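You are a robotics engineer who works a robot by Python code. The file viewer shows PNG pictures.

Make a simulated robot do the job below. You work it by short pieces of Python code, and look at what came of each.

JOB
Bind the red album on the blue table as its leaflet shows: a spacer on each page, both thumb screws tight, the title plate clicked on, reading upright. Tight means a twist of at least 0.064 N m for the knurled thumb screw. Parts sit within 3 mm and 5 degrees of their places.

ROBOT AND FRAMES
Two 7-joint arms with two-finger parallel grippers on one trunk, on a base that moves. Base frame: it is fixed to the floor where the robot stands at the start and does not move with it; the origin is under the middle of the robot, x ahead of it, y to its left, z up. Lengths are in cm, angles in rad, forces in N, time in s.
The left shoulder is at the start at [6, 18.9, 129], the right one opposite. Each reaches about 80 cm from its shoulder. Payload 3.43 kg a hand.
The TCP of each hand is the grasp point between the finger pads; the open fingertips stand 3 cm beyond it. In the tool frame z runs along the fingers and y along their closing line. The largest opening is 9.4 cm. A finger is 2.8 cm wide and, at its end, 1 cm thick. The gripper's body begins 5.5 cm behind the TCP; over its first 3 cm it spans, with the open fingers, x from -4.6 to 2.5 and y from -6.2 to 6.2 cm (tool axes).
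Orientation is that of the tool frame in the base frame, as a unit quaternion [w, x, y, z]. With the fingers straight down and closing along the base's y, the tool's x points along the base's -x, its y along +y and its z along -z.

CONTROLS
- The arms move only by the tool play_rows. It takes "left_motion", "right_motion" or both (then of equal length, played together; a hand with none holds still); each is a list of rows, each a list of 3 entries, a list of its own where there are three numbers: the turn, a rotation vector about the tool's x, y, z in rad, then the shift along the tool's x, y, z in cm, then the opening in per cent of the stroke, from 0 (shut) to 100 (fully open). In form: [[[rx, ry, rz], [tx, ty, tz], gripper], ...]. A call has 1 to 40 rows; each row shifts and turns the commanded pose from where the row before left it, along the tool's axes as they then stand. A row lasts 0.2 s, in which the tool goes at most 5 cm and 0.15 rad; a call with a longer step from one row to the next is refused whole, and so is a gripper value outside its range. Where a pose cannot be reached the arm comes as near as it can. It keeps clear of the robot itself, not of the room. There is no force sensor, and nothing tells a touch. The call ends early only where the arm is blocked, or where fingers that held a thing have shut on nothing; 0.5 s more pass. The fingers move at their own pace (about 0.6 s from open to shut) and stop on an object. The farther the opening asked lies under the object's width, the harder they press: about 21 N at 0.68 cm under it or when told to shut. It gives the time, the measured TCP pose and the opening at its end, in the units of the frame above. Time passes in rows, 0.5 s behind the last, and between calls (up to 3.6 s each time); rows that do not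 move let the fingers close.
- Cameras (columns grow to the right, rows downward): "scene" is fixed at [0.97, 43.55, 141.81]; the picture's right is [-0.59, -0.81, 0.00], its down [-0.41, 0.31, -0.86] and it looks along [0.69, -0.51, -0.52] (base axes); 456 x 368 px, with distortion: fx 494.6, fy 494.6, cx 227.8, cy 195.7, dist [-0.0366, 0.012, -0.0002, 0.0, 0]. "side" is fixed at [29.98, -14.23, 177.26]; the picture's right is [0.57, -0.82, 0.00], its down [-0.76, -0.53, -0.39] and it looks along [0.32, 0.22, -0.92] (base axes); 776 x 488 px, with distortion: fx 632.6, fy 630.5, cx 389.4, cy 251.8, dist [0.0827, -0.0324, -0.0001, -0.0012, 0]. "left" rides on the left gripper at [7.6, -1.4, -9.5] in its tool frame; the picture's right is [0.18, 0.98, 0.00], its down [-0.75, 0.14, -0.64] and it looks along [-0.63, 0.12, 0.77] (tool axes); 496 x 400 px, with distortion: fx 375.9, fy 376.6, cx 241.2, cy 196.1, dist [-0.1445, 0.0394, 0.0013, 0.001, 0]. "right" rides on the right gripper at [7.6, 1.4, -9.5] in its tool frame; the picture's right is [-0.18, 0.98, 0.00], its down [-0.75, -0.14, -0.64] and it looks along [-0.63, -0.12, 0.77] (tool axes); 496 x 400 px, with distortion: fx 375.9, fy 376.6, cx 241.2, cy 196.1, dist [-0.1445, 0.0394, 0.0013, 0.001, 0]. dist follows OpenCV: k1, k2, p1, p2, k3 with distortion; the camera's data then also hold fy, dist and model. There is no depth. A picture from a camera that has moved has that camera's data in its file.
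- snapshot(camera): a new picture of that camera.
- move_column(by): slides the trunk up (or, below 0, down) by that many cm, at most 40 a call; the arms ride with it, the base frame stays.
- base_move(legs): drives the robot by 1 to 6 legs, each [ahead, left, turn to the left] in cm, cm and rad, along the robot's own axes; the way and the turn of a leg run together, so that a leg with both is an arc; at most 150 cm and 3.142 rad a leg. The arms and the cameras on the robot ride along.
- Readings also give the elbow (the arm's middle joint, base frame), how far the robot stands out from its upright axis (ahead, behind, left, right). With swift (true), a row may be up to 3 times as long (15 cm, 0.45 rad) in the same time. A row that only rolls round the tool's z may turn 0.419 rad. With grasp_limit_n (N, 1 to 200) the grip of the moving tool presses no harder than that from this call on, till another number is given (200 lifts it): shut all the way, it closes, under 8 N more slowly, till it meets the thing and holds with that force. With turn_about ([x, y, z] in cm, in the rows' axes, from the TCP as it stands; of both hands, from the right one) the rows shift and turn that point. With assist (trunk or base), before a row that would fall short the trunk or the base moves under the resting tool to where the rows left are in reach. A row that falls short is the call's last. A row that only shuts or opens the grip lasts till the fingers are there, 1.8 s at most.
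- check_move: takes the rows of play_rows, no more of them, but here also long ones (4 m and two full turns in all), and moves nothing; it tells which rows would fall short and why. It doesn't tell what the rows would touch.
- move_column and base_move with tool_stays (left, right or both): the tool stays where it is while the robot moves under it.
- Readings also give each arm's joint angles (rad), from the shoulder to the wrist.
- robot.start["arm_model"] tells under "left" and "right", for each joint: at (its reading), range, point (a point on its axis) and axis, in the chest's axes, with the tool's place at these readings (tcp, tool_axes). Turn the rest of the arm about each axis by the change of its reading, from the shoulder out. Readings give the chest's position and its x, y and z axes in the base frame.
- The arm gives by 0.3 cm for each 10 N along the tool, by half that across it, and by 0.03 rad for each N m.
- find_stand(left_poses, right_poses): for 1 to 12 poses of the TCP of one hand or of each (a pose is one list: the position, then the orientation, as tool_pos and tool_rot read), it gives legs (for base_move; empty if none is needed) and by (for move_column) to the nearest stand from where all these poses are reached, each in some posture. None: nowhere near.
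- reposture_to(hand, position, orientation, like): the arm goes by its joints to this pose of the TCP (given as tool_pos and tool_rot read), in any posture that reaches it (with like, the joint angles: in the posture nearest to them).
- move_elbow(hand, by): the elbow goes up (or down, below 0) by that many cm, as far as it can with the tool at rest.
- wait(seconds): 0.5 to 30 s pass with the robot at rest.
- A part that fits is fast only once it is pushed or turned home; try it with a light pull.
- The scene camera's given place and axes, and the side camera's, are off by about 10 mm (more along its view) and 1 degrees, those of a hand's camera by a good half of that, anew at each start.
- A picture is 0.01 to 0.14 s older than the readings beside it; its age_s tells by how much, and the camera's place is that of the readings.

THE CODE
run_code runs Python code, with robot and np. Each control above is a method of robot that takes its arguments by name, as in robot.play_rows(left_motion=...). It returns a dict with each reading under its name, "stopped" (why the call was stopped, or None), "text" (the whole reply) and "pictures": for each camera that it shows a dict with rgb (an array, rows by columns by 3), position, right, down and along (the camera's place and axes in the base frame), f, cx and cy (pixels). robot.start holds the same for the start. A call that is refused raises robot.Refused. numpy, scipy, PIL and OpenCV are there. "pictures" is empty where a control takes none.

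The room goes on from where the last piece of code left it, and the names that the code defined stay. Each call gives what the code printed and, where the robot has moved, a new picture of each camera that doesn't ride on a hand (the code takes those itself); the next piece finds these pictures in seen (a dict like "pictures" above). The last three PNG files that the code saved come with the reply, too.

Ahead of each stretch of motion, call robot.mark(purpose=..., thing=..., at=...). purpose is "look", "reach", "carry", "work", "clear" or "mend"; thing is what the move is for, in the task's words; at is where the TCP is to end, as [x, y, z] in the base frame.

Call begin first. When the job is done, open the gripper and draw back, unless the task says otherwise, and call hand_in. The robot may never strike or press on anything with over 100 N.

Request:
begin()

```text
The code runs in /workdir/runs/start0.
time_s: 0.0
left_tool_pos: [37.79, 17.0, 111.9]
left_tool_rot: [-0.001, 0.0, 1.0, -0.001]
left_grip_width: 9.4
left_joint angles: [-0.061, 0.262, 0.375, 2.033, 0.0, 0.469, 0.061]
left_elbow: [22.15, 17.88, 155.19]
right_tool_pos: [31.84, -14.52, 112.77]
right_tool_rot: [0.0, -0.001, 1.0, -0.001]
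right_grip_width: 9.42
right_joint angles: [-0.166, 0.003, 0.567, 2.136, 0.0, 0.435, 0.166]
right_elbow: [17.43, -16.86, 156.41]
trunk travel left (down, up): [-86.2, 12.8]
robot x, y, heading: [0.01, 0.04, -0.001]
stands out: [42.4, 23.0, 25.8, 26.4]
chest position: [0.07, 0.09, 129.02]
chest axes: [[1.0, 0.0, -0.0011], [0.0, 1.0, -0.0001], [0.0011, 0.0001, 1.0]]
at 0 s; pictures: scene, side
```

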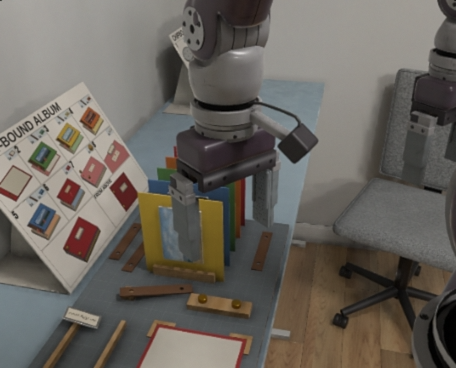

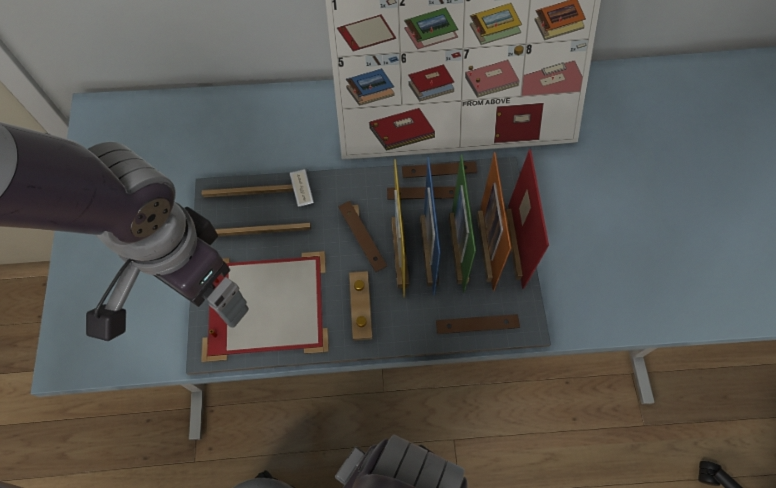

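```python
import cv2, json
from PIL import Image
print(robot.start.keys())
print(robot.start['text'])
print(json.dumps(robot.start['arm_model'],default=str)[:4000])
P={}
for c in ['scene','side','left','right']:
    r=robot.snapshot(camera=c)
    p=r['pictures'][c]; P[c]=p
    print(c,{k:v for k,v in p.items() if k!='rgb'})
def sv(img,name,s=1,box=None):
    if box is not None:
        x0,y0,x1,y1=box; img=img[y0:y1,x0:x1]
    img=cv2.resize(np.ascontiguousarray(img),None,fx=s,fy=s,interpolation=cv2.INTER_CUBIC)
    Image.fromarray(img).save(name)
sv(P['side']['rgb'],'a.png',5,(320,0,610,170))
sv(P['left']['rgb'],'b.png',2)
sv(P['right']['rgb'],'c.png',2)
```

```text
dict_keys(['stopped', 'text', 'time_s', 'left_tool_pos', 'left_tool_rot', 'left_grip_width', 'left_joint angles', 'left_elbow', 'right_tool_pos', 'right_tool_rot', 'right_grip_width', 'right_joint angles', 'right_elbow', 'trunk travel left (down, up)', 'robot x, y, heading', 'stands out', 'chest position', 'chest axes', 'pictures', 'arm_model'])
time_s: 0.0
left_tool_pos: [37.79, 17.0, 111.9]
left_tool_rot: [-0.001, 0.0, 1.0, -0.001]
left_grip_width: 9.4
left_joint angles: [-0.061, 0.262, 0.375, 2.033, 0.0, 0.469, 0.061]
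left_elbow: [22.15, 17.88, 155.19]
right_tool_pos: [31.84, -14.52, 112.77]
right_tool_rot: [0.0, -0.001, 1.0, -0.001]
right_grip_width: 9.42
right_joint angles: [-0.166, 0.003, 0.567, 2.136, 0.0, 0.435, 0.166]
right_elbow: [17.43, -16.86, 156.41]
trunk travel left (down, up): [-86.2, 12.8]
robot x, y, heading: [0.01, 0.04, -0.001]
stands out: [42.4, 23.0, 25.8, 26.4]
chest position: [0.07, 0.09, 129.02]
chest axes: [[1.0, 0.0, -0.0011], [0.0, 1.0, -0.0001], [0.0011, 0.0001, 1.0]]
{"left": {"at": [-0.06144, 0.26267, 0.37577, 2.03313, -0.00017, 0.47019, 0.06144], "range": [[-2.25147, 2.25147], [-0.31416, 2.70526], [-0.45379, 1.65806], [0.03491, 2.56563], [-2.86234, 2.86234], [-2.00713, 0.95993], [-3.00197, 3.00197]], "point": [[5.87, 18.88, -9.95], [5.86, 18.88, 0.05], [9.95, 18.62, 15.38], [22.16, 17.87, 26.08], [29.17, 17.44, 19.94], [37.5, 16.93, 3.56], [37.51, 16.93, -3.44]], "axis": [[-0.0011, -0.0001, 1.0], [0.0613, 0.9981, 0.0001], [0.0613, 0.9981, 0.0001], [0.0613, 0.9981, 0.0001], [-0.4532, 0.0277, 0.891], [0.0614, 0.9981, 0.0002], [-0.0011, -0.0001, 1.0]], "slides": [false, false, false, false, false, false, false], "tcp": [37.53, 16.93, -16.94], "tool_axes": [[-1.0, 0.0, -0.0011], [0.0, 1.0, 0.0001], [0.0011, 0.0001, -1.0]]}, "right": {"at": [-0.16563, 0.00384, 0.56776, 2.13593, -0.00035, 0.43406, 0.16598], "range": [[-2.25147, 2.25147], [-0.31416, 2.70526], [-0.45379, 1.65806], [0.03491, 2.56563], [-2.86234, 2.86234], [-2.00713, 0.95993], [-3.00197, 3.00197]], "point": [[5.87, -18.89, -9.95], [5.86, -18.89, 0.05], [5.9, -18.88, 15.92], [17.23, -16.98, 27.41], [23.93, -15.86, 21.03], [31.58, -14.59, 4.35], [31.59, -14.59, -2.65]], "axis": [[0.0011, 0.0001, -1.0], [-0.1649, 0.9863, -0.0001], [-0.1649, 0.9863, -0.0001], [-0.1649, 0.9863, -0.0001], [0.4158, 0.0694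, -0.9068], [-0.1652, 0.9863, -0.0003], [0.0012, -0.0001, -1.0]], "slides": [false, false, false, false, false, false, false], "tcp": [31.6, -14.59, -16.15], "tool_axes": [[-1.0, 0.0, -0.0012], [0.0, 1.0, -0.0001], [0.0012, -0.0001, -1.0]]}}
scene {'position': array([  0.97,  43.55, 141.81]), 'right': array([-0.5926, -0.8055,  0.    ]), 'down': array([-0.4149,  0.3052, -0.8571]), 'along': array([ 0.6904, -0.5079, -0.5151]), 'f': 494.6, 'cx': 227.8, 'cy': 195.7, 'fy': 494.6, 'dist': array([-0.0366,  0.012 , -0.0002,  0.    ,  0.    ]), 'model': 'radial', 'age_s': 0.104}
side {'position': array([ 29.98, -14.23, 177.26]), 'right': array([ 0.5726, -0.8198,  0.    ]), 'down': array([-0.7553, -0.5276, -0.3888]), 'along': array([ 0.3187,  0.2226, -0.9213]), 'f': 632.6, 'cx': 389.4, 'cy': 251.8, 'fy': 630.5, 'dist': array([ 0.0827, -0.0324, -0.0001, -0.0012,  0.    ]), 'model': 'radial', 'age_s': 0.113}
left {'position': array([ 30.18,  15.54, 121.47]), 'right': array([-1.847e-01,  9.828e-01, -6.000e-04]), 'down': array([0.7541, 0.142 , 0.6411]), 'along': array([ 0.6303,  0.118 , -0.7674]), 'f': 375.9, 'cx': 241.2, 'cy': 196.1, 'fy': 376.6, 'dist': array([-0.1445,  0.0394,  0.0013,  0.001 ,  0.    ]), 'model': 'radial', 'age_s': 0.109}
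right {'position': array([ 24.21, -13.12, 122.31]), 'right': array([ 1.854e-01,  9.827e-01, -6.000e-04]), 'down': array([ 0.7546, -0.1419,  0.6406]), 'along': array([ 0.6294, -0.1192, -0.7679]), 'f': 375.9, 'cx': 241.2, 'cy': 196.1, 'fy': 376.6, 'dist': array([-0.1445,  0.0394,  0.0013,  0.001 ,  0.    ]), 'model': 'radial', 'age_s': 0.11}
at 0 s; pictures: a.png, b.png, c.png
```

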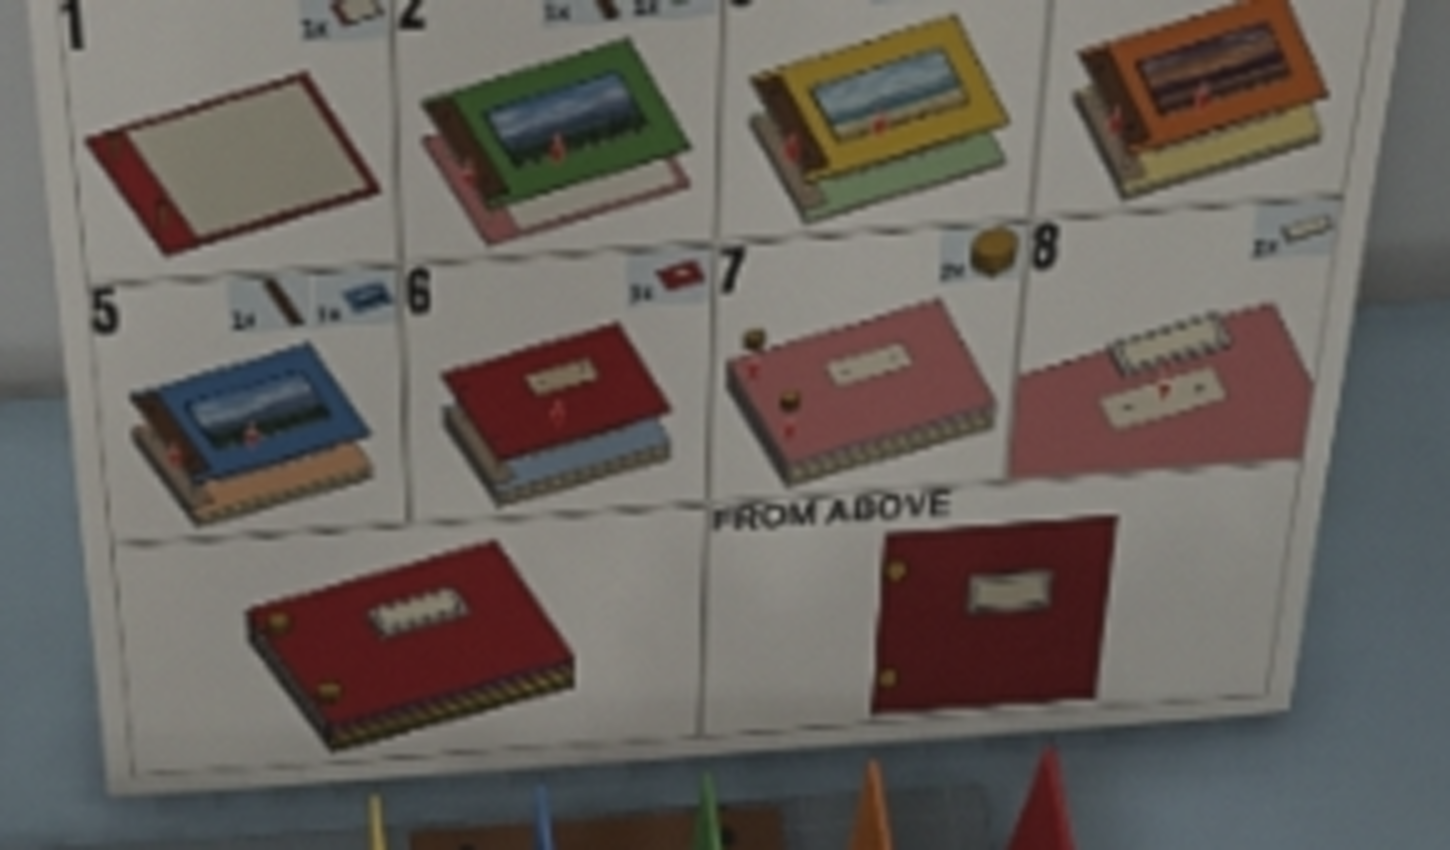

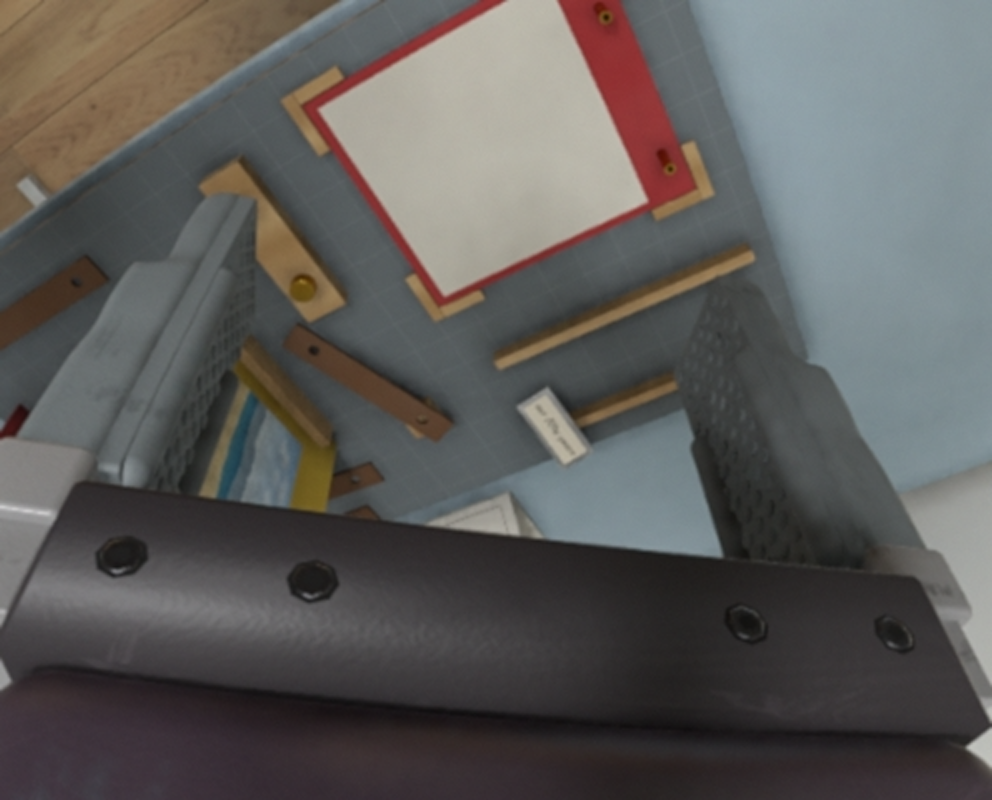

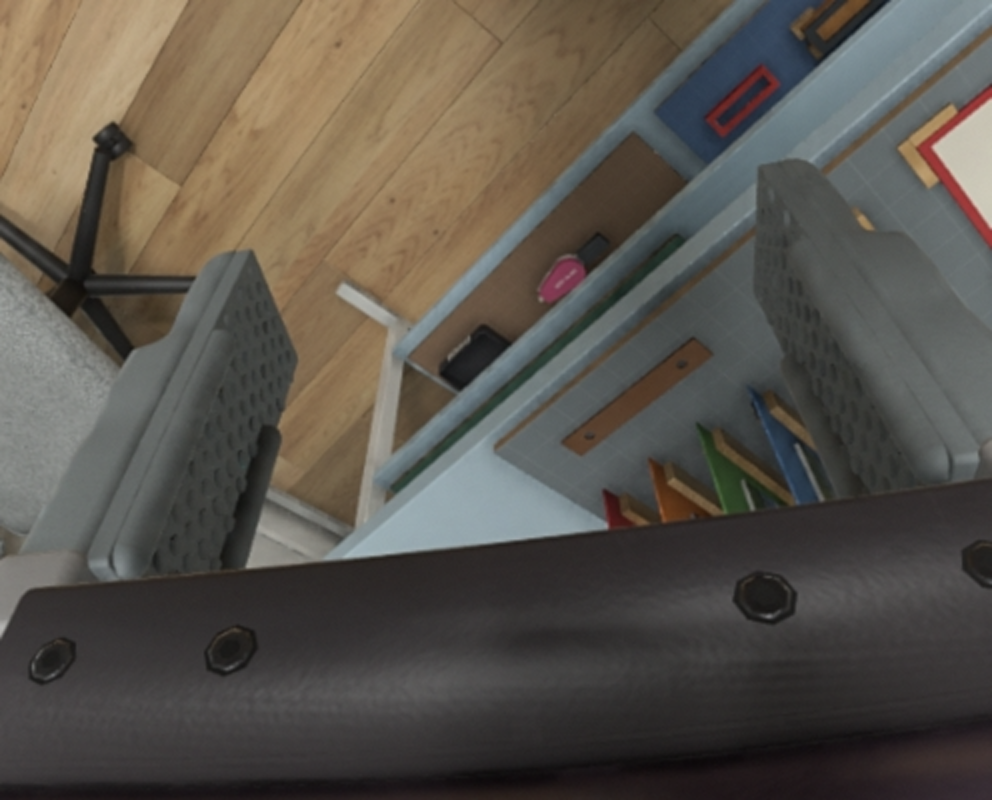

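```python
def avg(c,n=8):
    ims=[];
    for i in range(n):
        p=robot.snapshot(camera=c)['pictures'][c]; ims.append(p['rgb'].astype(float))
    p=dict(p); p['rgb']=np.clip(np.mean(ims,0)+.5,0,255).astype(np.uint8); p['fl']=np.mean(ims,0); print('noise',np.std(ims,0).mean())
    return p
P0={c:avg(c) for c in ['scene','side','left','right']}
def br(img,g=1.6): return np.clip(img.astype(float)*g,0,255).astype(np.uint8)
sv(br(P0['side']['rgb']),'a.png',4,(180,140,560,380))
sv(P0['scene']['rgb'],'b.png',4,(0,70,310,368))
sv(P0['left']['rgb'],'c.png',4,(80,0,400,280))
print(robot.snapshot(camera='side')['text'])
```

```text
noise 0.6916732900424588
noise 0.6907741929542435
noise 3.793722084406319
noise 2.4672832019783324
taken
at 0 s; pictures: a.png, b.png, c.png
```

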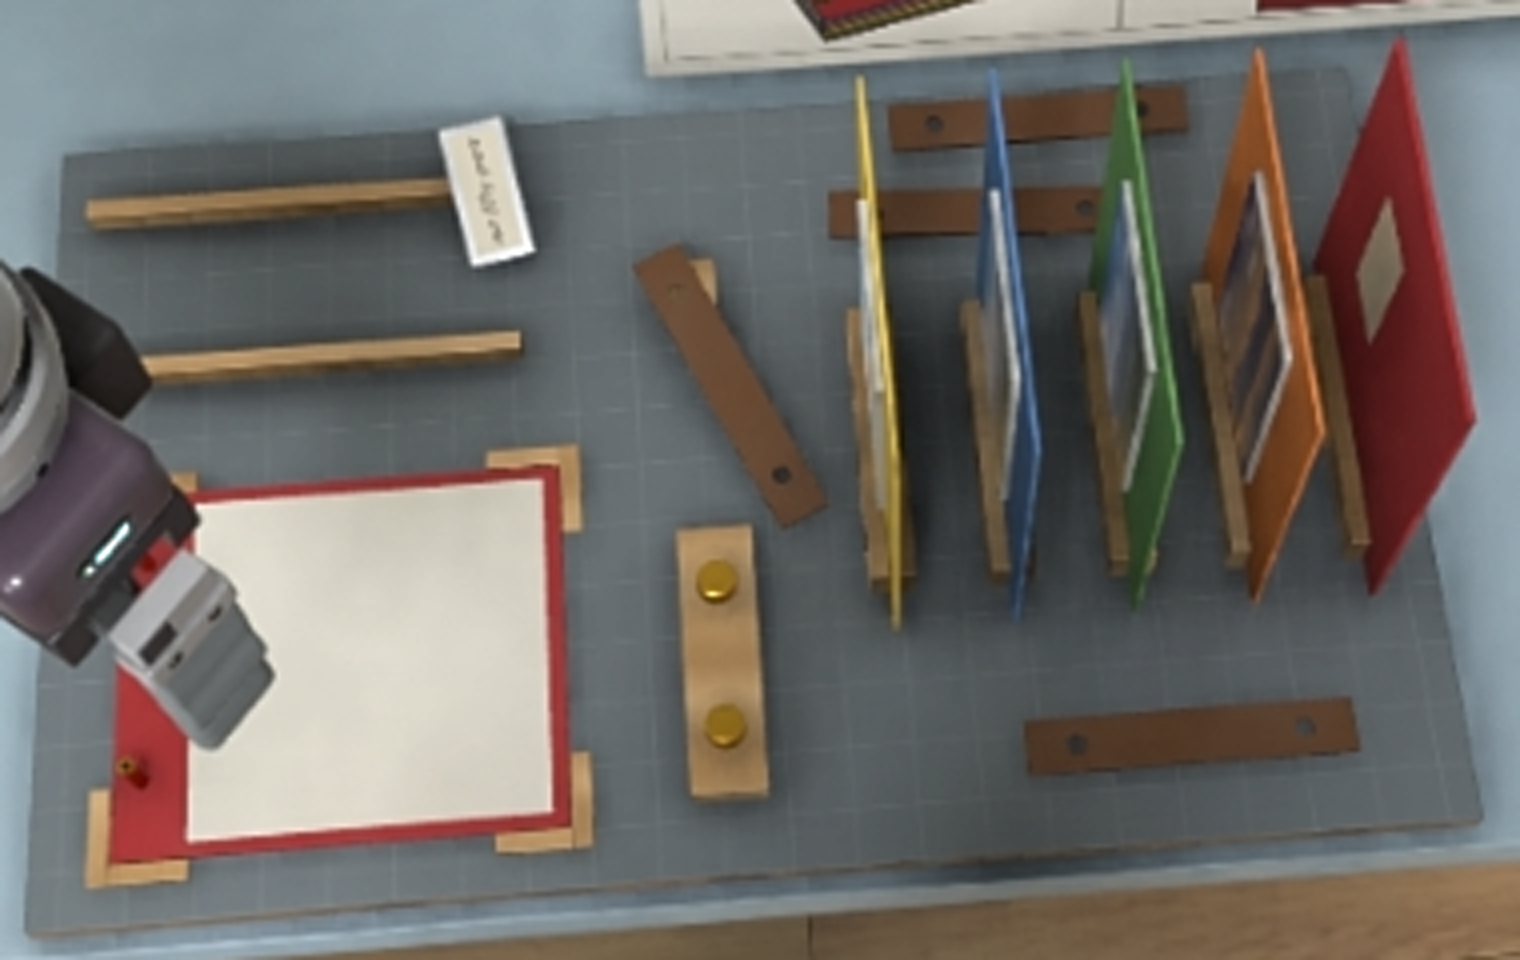

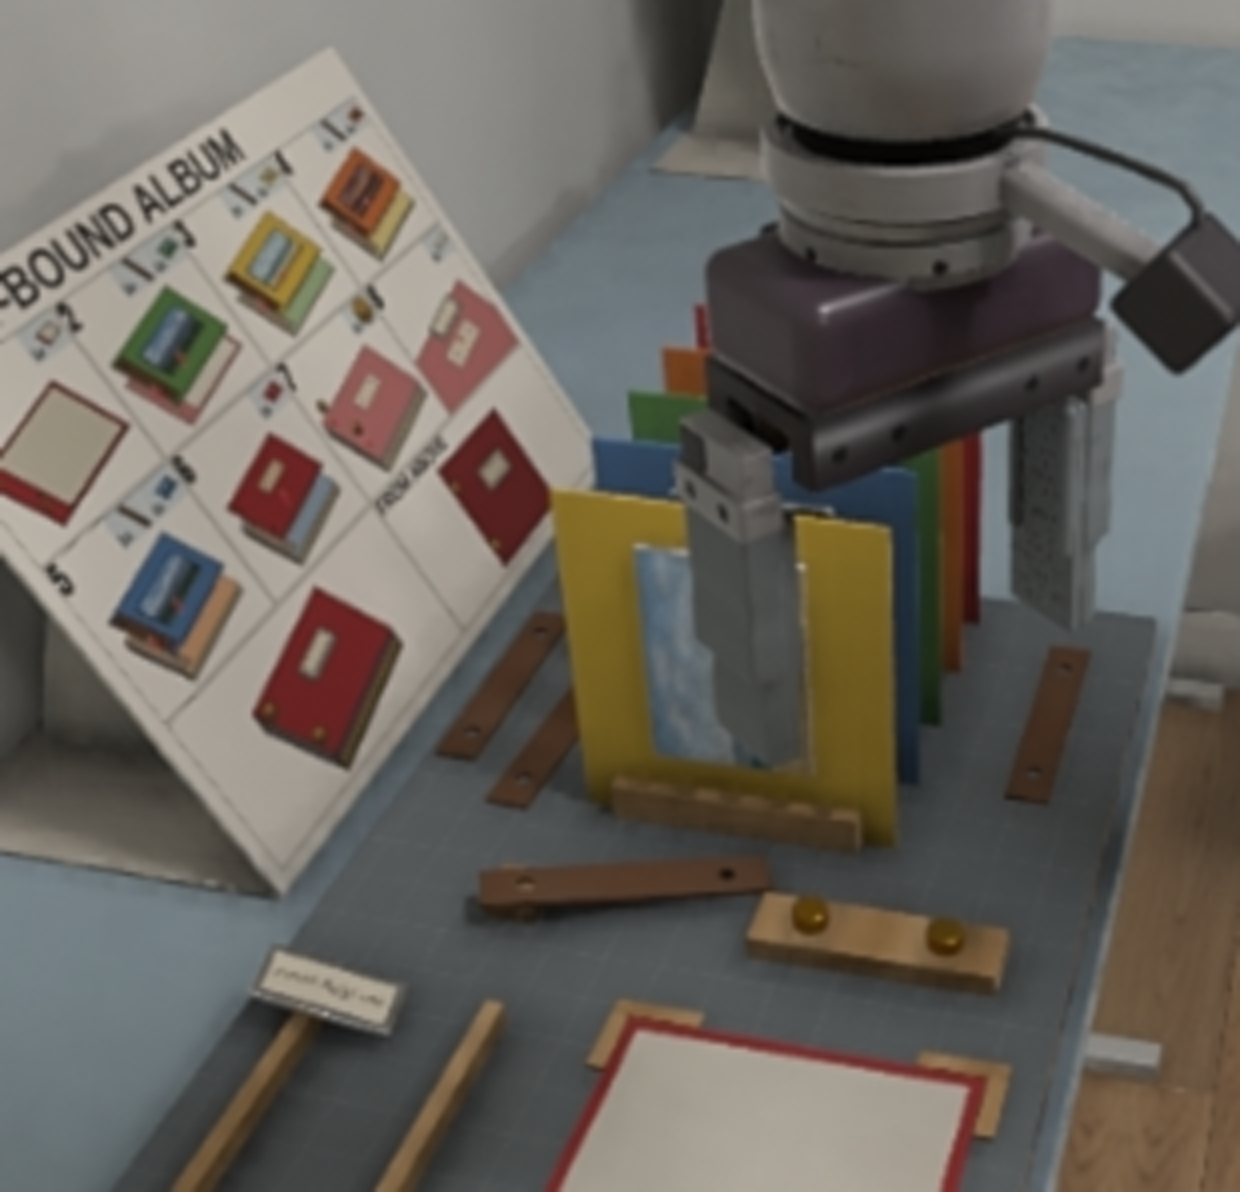

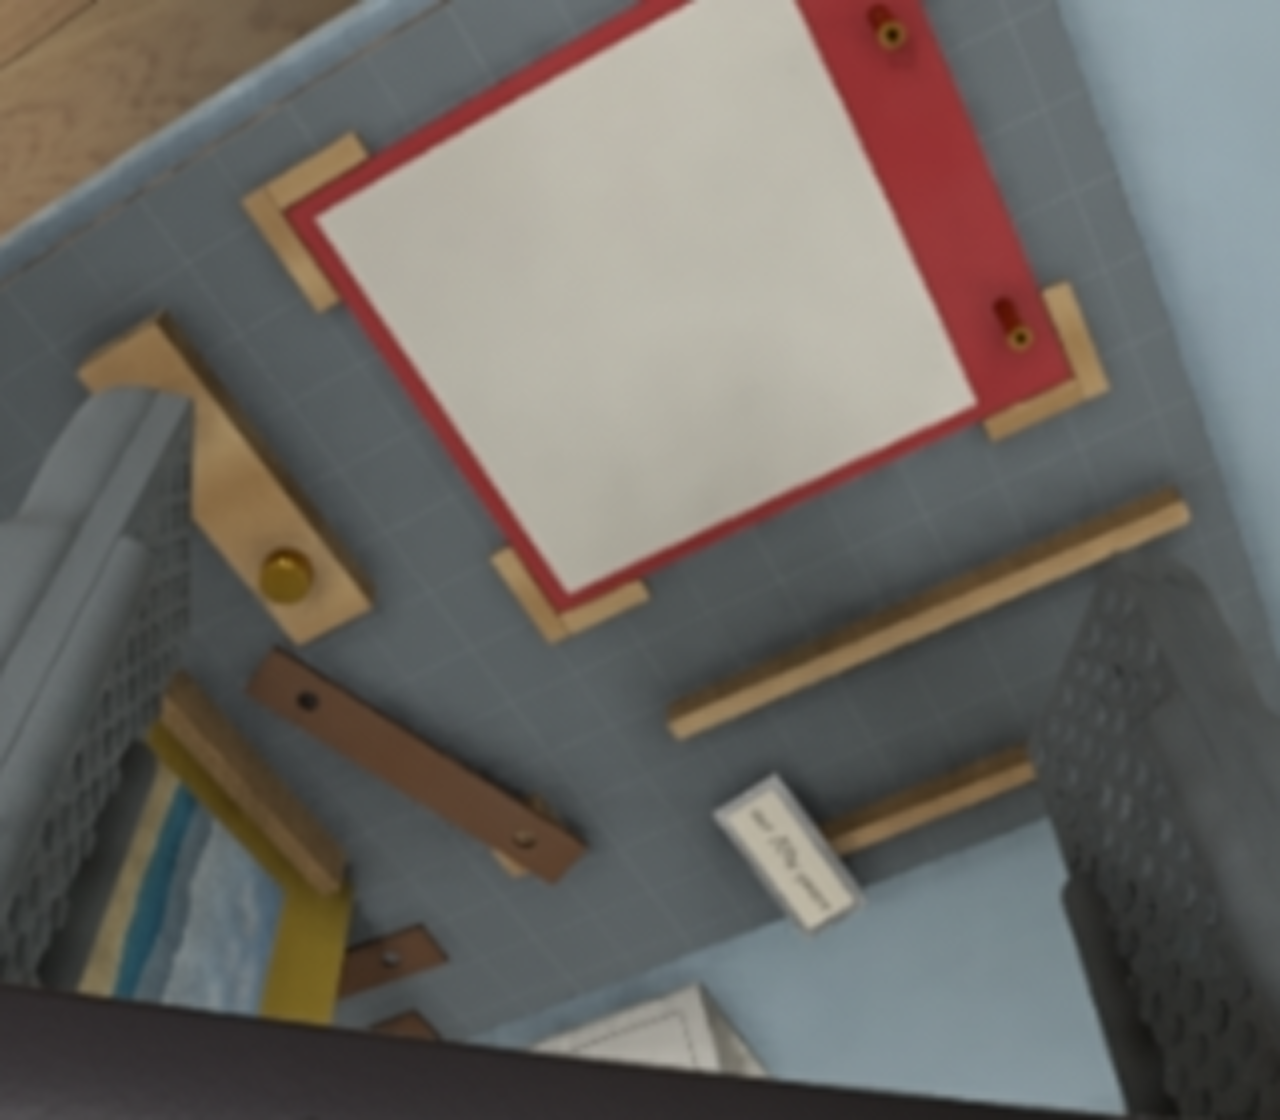

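```python
from scipy.spatial.transform import Rotation as Rot
from scipy.optimize import least_squares
np.set_printoptions(precision=3,suppress=True,linewidth=160)
def Kof(p): return np.array([[p['f'],0,p['cx']],[0,p['fy'],p['cy']],[0,0,1.]])
def Rof(p):
    R=np.array([p['right'],p['down'],p['along']]).T
    U,_,V=np.linalg.svd(R); return U@V
def proj(p,X):
    X=np.atleast_2d(np.array(X,float)); c=(X-p['position'])@Rof(p)
    x=c[:,0]/c[:,2]; y=c[:,1]/c[:,2]; k1,k2,p1,p2,k3=p['dist']; r2=x*x+y*y
    d=1+k1*r2+k2*r2*r2
    xd=x*d+2*p1*x*y+p2*(r2+2*x*x); yd=y*d+p1*(r2+2*y*y)+2*p2*x*y
    return np.c_[xd*p['f']+p['cx'],yd*p['fy']+p['cy']]
def ray(p,uv):
    n=cv2.undistortPointsIter(np.array([[uv]],float),Kof(p),np.array(p['dist'],float),None,None,(3,50,1e-9))[0,0]
    d=Rof(p)@np.array([n[0],n[1],1]); return d/np.linalg.norm(d)
def onz(p,uv,z):
    d=ray(p,uv); return p['position']+d*(z-p['position'][2])/d[2]
def tri(obs):
    A=np.zeros((3,3));b=np.zeros(3)
    for p,uv in obs:
        d=ray(p,uv);M=np.eye(3)-np.outer(d,d);A+=M;b+=M@p['position']
    X=np.linalg.solve(A,b); return X,[np.round(proj(p,X)[0]-uv,1) for p,uv in obs]
def zp(X,Y,o,s): return np.array([o[0]+(X+.5)/s-.5,o[1]+(Y+.5)/s-.5])
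S=lambda X,Y:zp(X,Y,(180,140),4); L=lambda X,Y:zp(X,Y,(80,0),4); C=lambda X,Y:zp(X,Y,(0,70),4); Rr=lambda X,Y:zp(X,Y,(0,0),2)
pts={
'w_nr':dict(side=S(553,812),left=L(315,217),scene=C(968,1088),right=Rr(931,147)),
'w_fr':dict(side=S(543,478),left=L(568,597),scene=C(645,1032)),
'post_n':dict(side=S(127,768),left=L(891,35)),
'screw_f':dict(side=S(716,579),left=L(286,578),scene=C(810,912)),
'screw_n':dict(side=S(725,723),scene=C(946,933)),
'sp1_a':dict(side=S(781,474),left=L(308,701),scene=C(727,874)),
'sp1_b':dict(side=S(676,293),left=L(525,840),scene=C(526,882)),
'sp2_a':dict(side=S(1077,744),scene=C(1033,772),right=Rr(682,364)),
'sp2_b':dict(side=S(1305,726),scene=C(1066,666),right=Rr(590,436)),
'sp3_a':dict(side=S(934,124),scene=C(473,732)),
'sp4_a':dict(left=L(391,959),scene=C(524,779)),
'pl_fl':dict(side=S(438,130),left=L(863,902),scene=C(251,987)),
'pl_fr':dict(side=S(500,116),left=L(809,935),scene=C(274,947)),
'pl_nr':dict(side=S(536,252),left=L(713,815),scene=C(406,985)),
'pl_nl':dict(side=S(473,267),left=L(776,774),scene=C(390,1028)),
'y_tf':dict(side=S(860,77),scene=C(552,490)),
'y_tn':dict(side=S(897,455),scene=C(892,526)),
'y_bn':dict(side=S(897,629),scene=C(896,846),left=L(148,735)),
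'b_tf':dict(side=S(993,69),scene=C(593,438)),
'b_tn':dict(side=S(1038,447),scene=C(917,472)),
'g_tf':dict(side=S(1127,59),scene=C(629,391)),
'o_tf':dict(side=S(1259,49),scene=C(663,348)),
'r_tf':dict(side=S(1401,38),scene=C(696,304)),
'mat_nr':dict(side=S(1483,820),scene=C(1157,618),right=Rr(495,447)),
'rail1':dict(side=S(520,341),left=L(674,729),scene=C(494,1003)),
'jig_nr':dict(side=S(592,845),left=L(243,202),scene=C(1010,1065)),
'jig_fr':dict(side=S(578,446),left=L(553,644),scene=C(620,999)),
}
for k,o in pts.items():
    X,e=tri([(P0[c],uv) for c,uv in o.items()]); print(k,X,e)
```

```text
w_nr [44.214  9.293 81.964] [array([-0.9, -0.8]), array([ 0.3, -6.2]), array([-1.4, -1.4]), array([-2.1,  2.9])]
w_fr [55.125 17.868 81.577] [array([1. , 0.5]), array([ 1.1, -4.6]), array([-2.1, -2.9])]
post_n [36.32  21.943 86.776] [array([ 0.4, -2.9]), array([-1.4, -4.9])]
screw_f [55.263  9.282 83.099] [array([ 0.4, -0.4]), array([ 0.4, -2.9]), array([-0.8, -1.4])]
screw_n [50.505  5.468 83.098] [array([0. , 0.7]), array([-0.5, -0.2])]
sp1_a [60.796 10.075 81.787] [array([ 0.5, -0.1]), array([ 1.1, -2.6]), array([-0.6, -1.6])]
sp1_b [64.604 18.027 82.822] [array([0.9, 0.2]), array([ 2. , -2.4]), array([-0.2, -1.9])]
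sp2_a [58.029 -5.673 81.417] [array([-1.7, -0.2]), array([0.1, 0.7]), array([-1.7,  1.9])]
sp2_b [ 63.812 -12.625  81.321] [array([-1.4, -0.1]), array([0.1, 0.9]), array([-1.3,  2.1])]
sp3_a [78.291 14.422 80.691] [array([0.1, 1. ]), array([-0.8, -0.4])]
sp4_a [74.744 13.483 79.78 ] [array([-0. , -2.1]), array([-0.9, -1.4])]
pl_fl [64.836 30.349 83.426] [array([2.3, 1. ]), array([ 3.8, -1.7]), array([-0. , -2.1])]
pl_fr [66.842 28.754 83.298] [array([1.6, 1.2]), array([ 2.7, -2.1]), array([-0.8, -2.4])]
pl_nr [63.359 24.49  81.402] [array([1.3, 0. ]), array([ 2.5, -3. ]), array([-0.2, -2.3])]
pl_nl [61.183 26.163 81.541] [array([1.2, 0.2]), array([ 2.2, -2.2]), array([-0.3, -1.8])]
y_tf [69.623 12.523 98.296] [array([0.1, 0.6]), array([-0.4, -0.2])]
y_tn [57.917  2.896 98.796] [array([0.1, 1.2]), array([-0.8, -0.4])]
y_bn [58.664  3.629 83.161] [array([ -3.2, -10.3]), array([-6.9, -8. ]), array([-11. , -25.5])]
b_tf [72.7   8.82 98.25] [array([0. , 0.3]), array([-0.2, -0.1])]
b_tn [60.994 -0.752 98.659] [array([0. , 0.6]), array([-0.4, -0.2])]
g_tf [75.913  5.133 98.126] [array([0. , 0.1]), array([-0., -0.])]
o_tf [79.04   1.458 98.053] [array([0., 0.]), array([-0., -0.])]
r_tf [82.389 -2.49  98.052] [array([-0. , -0.3]), array([0.2, 0.1])]
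mat_nr [ 64.782 -20.098  80.491] [array([-1.9, -0.3]), array([0.5, 2. ]), array([-1.6,  3.9])]
rail1 [59.413 22.23  82.129] [array([1.2, 0. ]), array([ 2.2, -2.8]), array([-0.3, -2. ])]
jig_nr [44.283  7.175 81.794] [array([ 0.7, -1.5]), array([-1.2, -5.3]), array([-1.7, -1.1])]
jig_fr [57.173 17.691 81.5  ] [array([ 0.7, -0.2]), array([ 1.1, -3.4]), array([-0.9, -2. ])]
at 0 s; pictures: none, as the robot has not moved
```

```python
del pts['y_bn']['left']
cams=['scene','side','left','right']
def corr(p,d):
    q=dict(p); R=Rof(p); q['position']=p['position']+R@d[:3]; R2=R@Rot.from_rotvec(d[3:]).as_matrix()
    q['right'],q['down'],q['along']=R2.T; return q
names=list(pts)
X0=np.array([tri([(P0[c],uv) for c,uv in pts[k].items()])[0] for k in names])
def res(x):
    D=x[:24].reshape(4,6); X=x[24:].reshape(-1,3); r=[]
    Q={c:corr(P0[c],D[i]) for i,c in enumerate(cams)}
    for k,Xk in zip(names,X):
        for c,uv in pts[k].items(): r+=list((proj(Q[c],Xk)[0]-uv)/0.4)
    for i in range(4):
        s=1 if i<2 else .55
        r+=list(D[i,:3]/(np.array([.6,.6,1.0])*s))+list(D[i,3:]/(0.01*s))
    Z=dict(zip(names,X[:,2]))
    for grp in (['w_nr','w_fr'],['sp2_a','sp2_b','sp3_a','sp4_a'],['y_tf','y_tn','b_tf','b_tn','g_tf','o_tf'],['jig_nr','jig_fr'],['screw_f','screw_n']):
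        m=np.mean([Z[g] for g in grp]); r+=[(Z[g]-m)/.05 for g in grp]
    return np.array(r)
sol=least_squares(res,np.r_[np.zeros(24),X0.ravel()],loss='soft_l1')
D0=sol.x[:24].reshape(4,6); XX=dict(zip(names,sol.x[24:].reshape(-1,3)))
print(D0)
Q0={c:corr(P0[c],D0[i]) for i,c in enumerate(cams)}
d=XX['w_fr']-XX['w_nr']; print(np.degrees(np.arctan2(d[1],d[0])))
d=XX['y_tf']-XX['y_tn']; print(np.degrees(np.arctan2(d[1],d[0])))
d=XX['y_tf']-XX['o_tf']; print(np.degrees(np.arctan2(d[1],d[0]))-90)
TH=np.radians(39.3)
def Rz(a): return Rot.from_rotvec([0,0,a]).as_matrix()
for k in names: print(k,XX[k],XX[k]@Rz(TH),[np.round(proj(Q0[c],XX[k])[0]-uv,1) for c,uv in pts[k].items()])
```

```text
[[-0.715  0.331 -0.184  0.005  0.005  0.02 ]
 [ 0.127  0.442  0.467  0.009 -0.002  0.004]
 [-0.01  -0.064 -1.074 -0.002  0.013  0.003]
 [-0.001  0.193  0.204 -0.009 -0.001 -0.006]]
38.972541840477845
39.44519003218341
39.35635597290238
w_nr [44.664  9.56  81.444] [ 40.618 -20.891  81.444] [array([-0.1,  0.1]), array([0.2, 0.1]), array([ 0.2, -0. ]), array([-0.1,  0. ])]
w_fr [55.558 18.373 81.446] [ 54.63  -20.972  81.446] [array([0.1, 0.1]), array([-0. , -0.8]), array([-1.7, -0.7])]
post_n [36.683 23.322 83.499] [43.158 -5.187 83.499] [array([ 0. , -0.3]), array([-0. , -0.2])]
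screw_f [55.567  9.617 82.976] [ 49.091 -27.753  82.976] [array([-0. ,  0.1]), array([0.1, 0.2]), array([0.1, 0. ])]
screw_n [50.958  5.841 82.982] [ 43.133 -27.756  82.982] [array([0. , 0.2]), array([-0.3, -0. ])]
sp1_a [61.115 10.415 81.765] [ 53.89  -30.649  81.765] [array([0.1, 0.1]), array([ 0.2, -0. ]), array([ 0. , -0.2])]
sp1_b [64.925 18.411 82.965] [ 61.903 -26.875  82.965] [array([ 0.1, -0.1]), array([ 0.1, -0.1]), array([ 0.1, -0.1])]
sp2_a [58.51  -5.544 81.377] [ 41.766 -41.349  81.377] [array([ 0. , -0.2]), array([ 0.3, -0.1]), array([ 0.1, -0.1])]
sp2_b [ 64.195 -12.505  81.398] [ 41.756 -50.336  81.398] [array([ 0.4, -0. ]), array([-0.1,  0.1]), array([ 0.2, -0.3])]
sp3_a [78.459 14.588 81.383] [ 69.955 -38.406  81.383] [array([0. , 0.3]), array([-0.3, -0.2])]
sp4_a [73.551 14.205 81.375] [ 65.914 -35.594  81.375] [array([ 0.2, -0.2]), array([ 0.1, -0.6])]
pl_fl [65.089 30.796 83.849] [ 69.874 -17.395  83.849] [array([0.4, 0.2]), array([0.7, 1. ]), array([0.3, 0.3])]
pl_fr [67.08  29.182 83.696] [ 70.392 -19.905  83.696] [array([-0.1,  0.6]), array([-0.3,  0.2]), array([-0.5,  0. ])]
pl_nr [63.682 24.948 81.627] [ 65.081 -21.029  81.627] [array([-0. , -0.5]), array([ 0. , -0.3]), array([ 0.1, -0.1])]
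pl_nl [61.494 26.659 81.701] [ 64.472 -18.319  81.701] [array([-0.3, -0.1]), array([-0.4,  0.4]), array([0.2, 0.9])]
y_tf [69.772 12.601 98.696] [ 61.974 -34.441  98.696] [array([0., 0.]), array([-0.,  0.])]
y_tn [58.272  3.139 98.723] [ 47.082 -34.479  98.723] [array([0.2, 0.5]), array([-1.6,  0.2])]
y_bn [58.445  2.9   81.206] [ 47.064 -34.774  81.206] [array([0., 0.]), array([-0.1, -0. ])]
b_tf [72.765  8.882 98.694] [ 61.934 -39.214  98.694] [array([-0. , -0.1]), array([0.1, 0. ])]
b_tn [61.212 -0.565 98.707] [ 47.01  -39.208  98.707] [array([0.1, 0.4]), array([-0.8, -0. ])]
g_tf [75.848  5.183 98.677] [ 61.977 -44.03   98.677] [array([-0.1, -0.1]), array([ 0.2, -0.2])]
o_tf [78.869  1.509 98.674] [ 61.988 -48.787  98.674] [array([-0.1, -0.1]), array([ 0.2, -0.3])]
r_tf [82.172 -2.439 98.624] [ 62.043 -53.934  98.624] [array([-0. , -0.1]), array([0.1, 0.1])]
mat_nr [ 65.092 -19.948  80.56 ] [ 37.736 -56.665  80.56 ] [array([-0.2,  0. ]), array([0.1, 1. ]), array([-0.1,  0.8])]
rail1 [59.738 22.684 82.228] [ 60.596 -20.284  82.228] [array([-0.1, -0.2]), array([-0. ,  0.1]), array([0.3, 0.3])]
jig_nr [44.519  7.548 81.507] [ 39.231 -22.357  81.507] [array([-0. , -0.3]), array([-0.1, -0.1]), array([0.1, 0.1])]
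jig_fr [57.509 18.129 81.501] [ 55.986 -22.396  81.501] [array([-0.3, -0.3]), array([-0.5, -0.2]), array([-0.2, -0. ])]
at 0 s; pictures: none, as the robot has not moved
```

```python
RT=Rz(TH)
def B(t): return np.array(t,float)@RT.T
def T(b): return np.array(b,float)@RT
def rect(p,o,ex,ey,w,h,s=40,g=1.0,grid=1,lab=None):
    # o,ex,ey in table frame
    xs=(np.arange(int(w*s))+.5)/s; ys=(np.arange(int(h*s))+.5)/s
    G=np.array(o,float)+xs[None,:,None]*np.array(ex,float)+ys[:,None,None]*np.array(ey,float)
    uv=proj(p,B(G.reshape(-1,3))).reshape(len(ys),len(xs),2).astype(np.float32)
    src=p.get('fl',p['rgb']).astype(np.float32)
    im=np.clip(cv2.remap(src,uv[...,0],uv[...,1],cv2.INTER_CUBIC)*g,0,255).astype(np.uint8)
    return im
def top(p,z,a0,a1,b0,b1,s=25,g=1.0,step=2,lines=False):
    im=rect(p,[a1,b1,z],[0,-1,0],[-1,0,0],b1-b0,a1-a0,s,g)
    for a in np.arange(np.ceil(a0/step)*step,a1,step):
        y=int((a1-a)*s); cv2.line(im,(0,y),(im.shape[1] if lines else 10,y),(0,255,255),1); cv2.putText(im,'%g'%a,(12,y+4),0,.4,(0,255,255),1)
    for b in np.arange(np.ceil(b0/step)*step,b1,step):
        x=int((b1-b)*s); cv2.line(im,(x,0),(x,im.shape[0] if lines else 10),(0,255,255),1); cv2.putText(im,'%g'%b,(x-10,22),0,.4,(0,255,255),1)
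    return im
sv(top(Q0['side'],81.4,34,76,-60,2,25,1.6),'a.png')
ims=[rect(Q0['scene'],[63,-34.5,100],[-1,0,0],[0,0,-1],17,20,30,1.4),rect(Q0['side'],[63,-48.8,100],[-1,0,0],[0,0,-1],17,20,30,1.8),rect(Q0['side'],[63,-53.8,100],[-1,0,0],[0,0,-1],17,20,30,1.8)]
sv(np.hstack(ims),'b.png')
sv(br(P0['side']['rgb'],1.8),'c.png',8,(380,145,560,305))
```

```text
at 0 s; pictures: a.png, b.png, c.png
```

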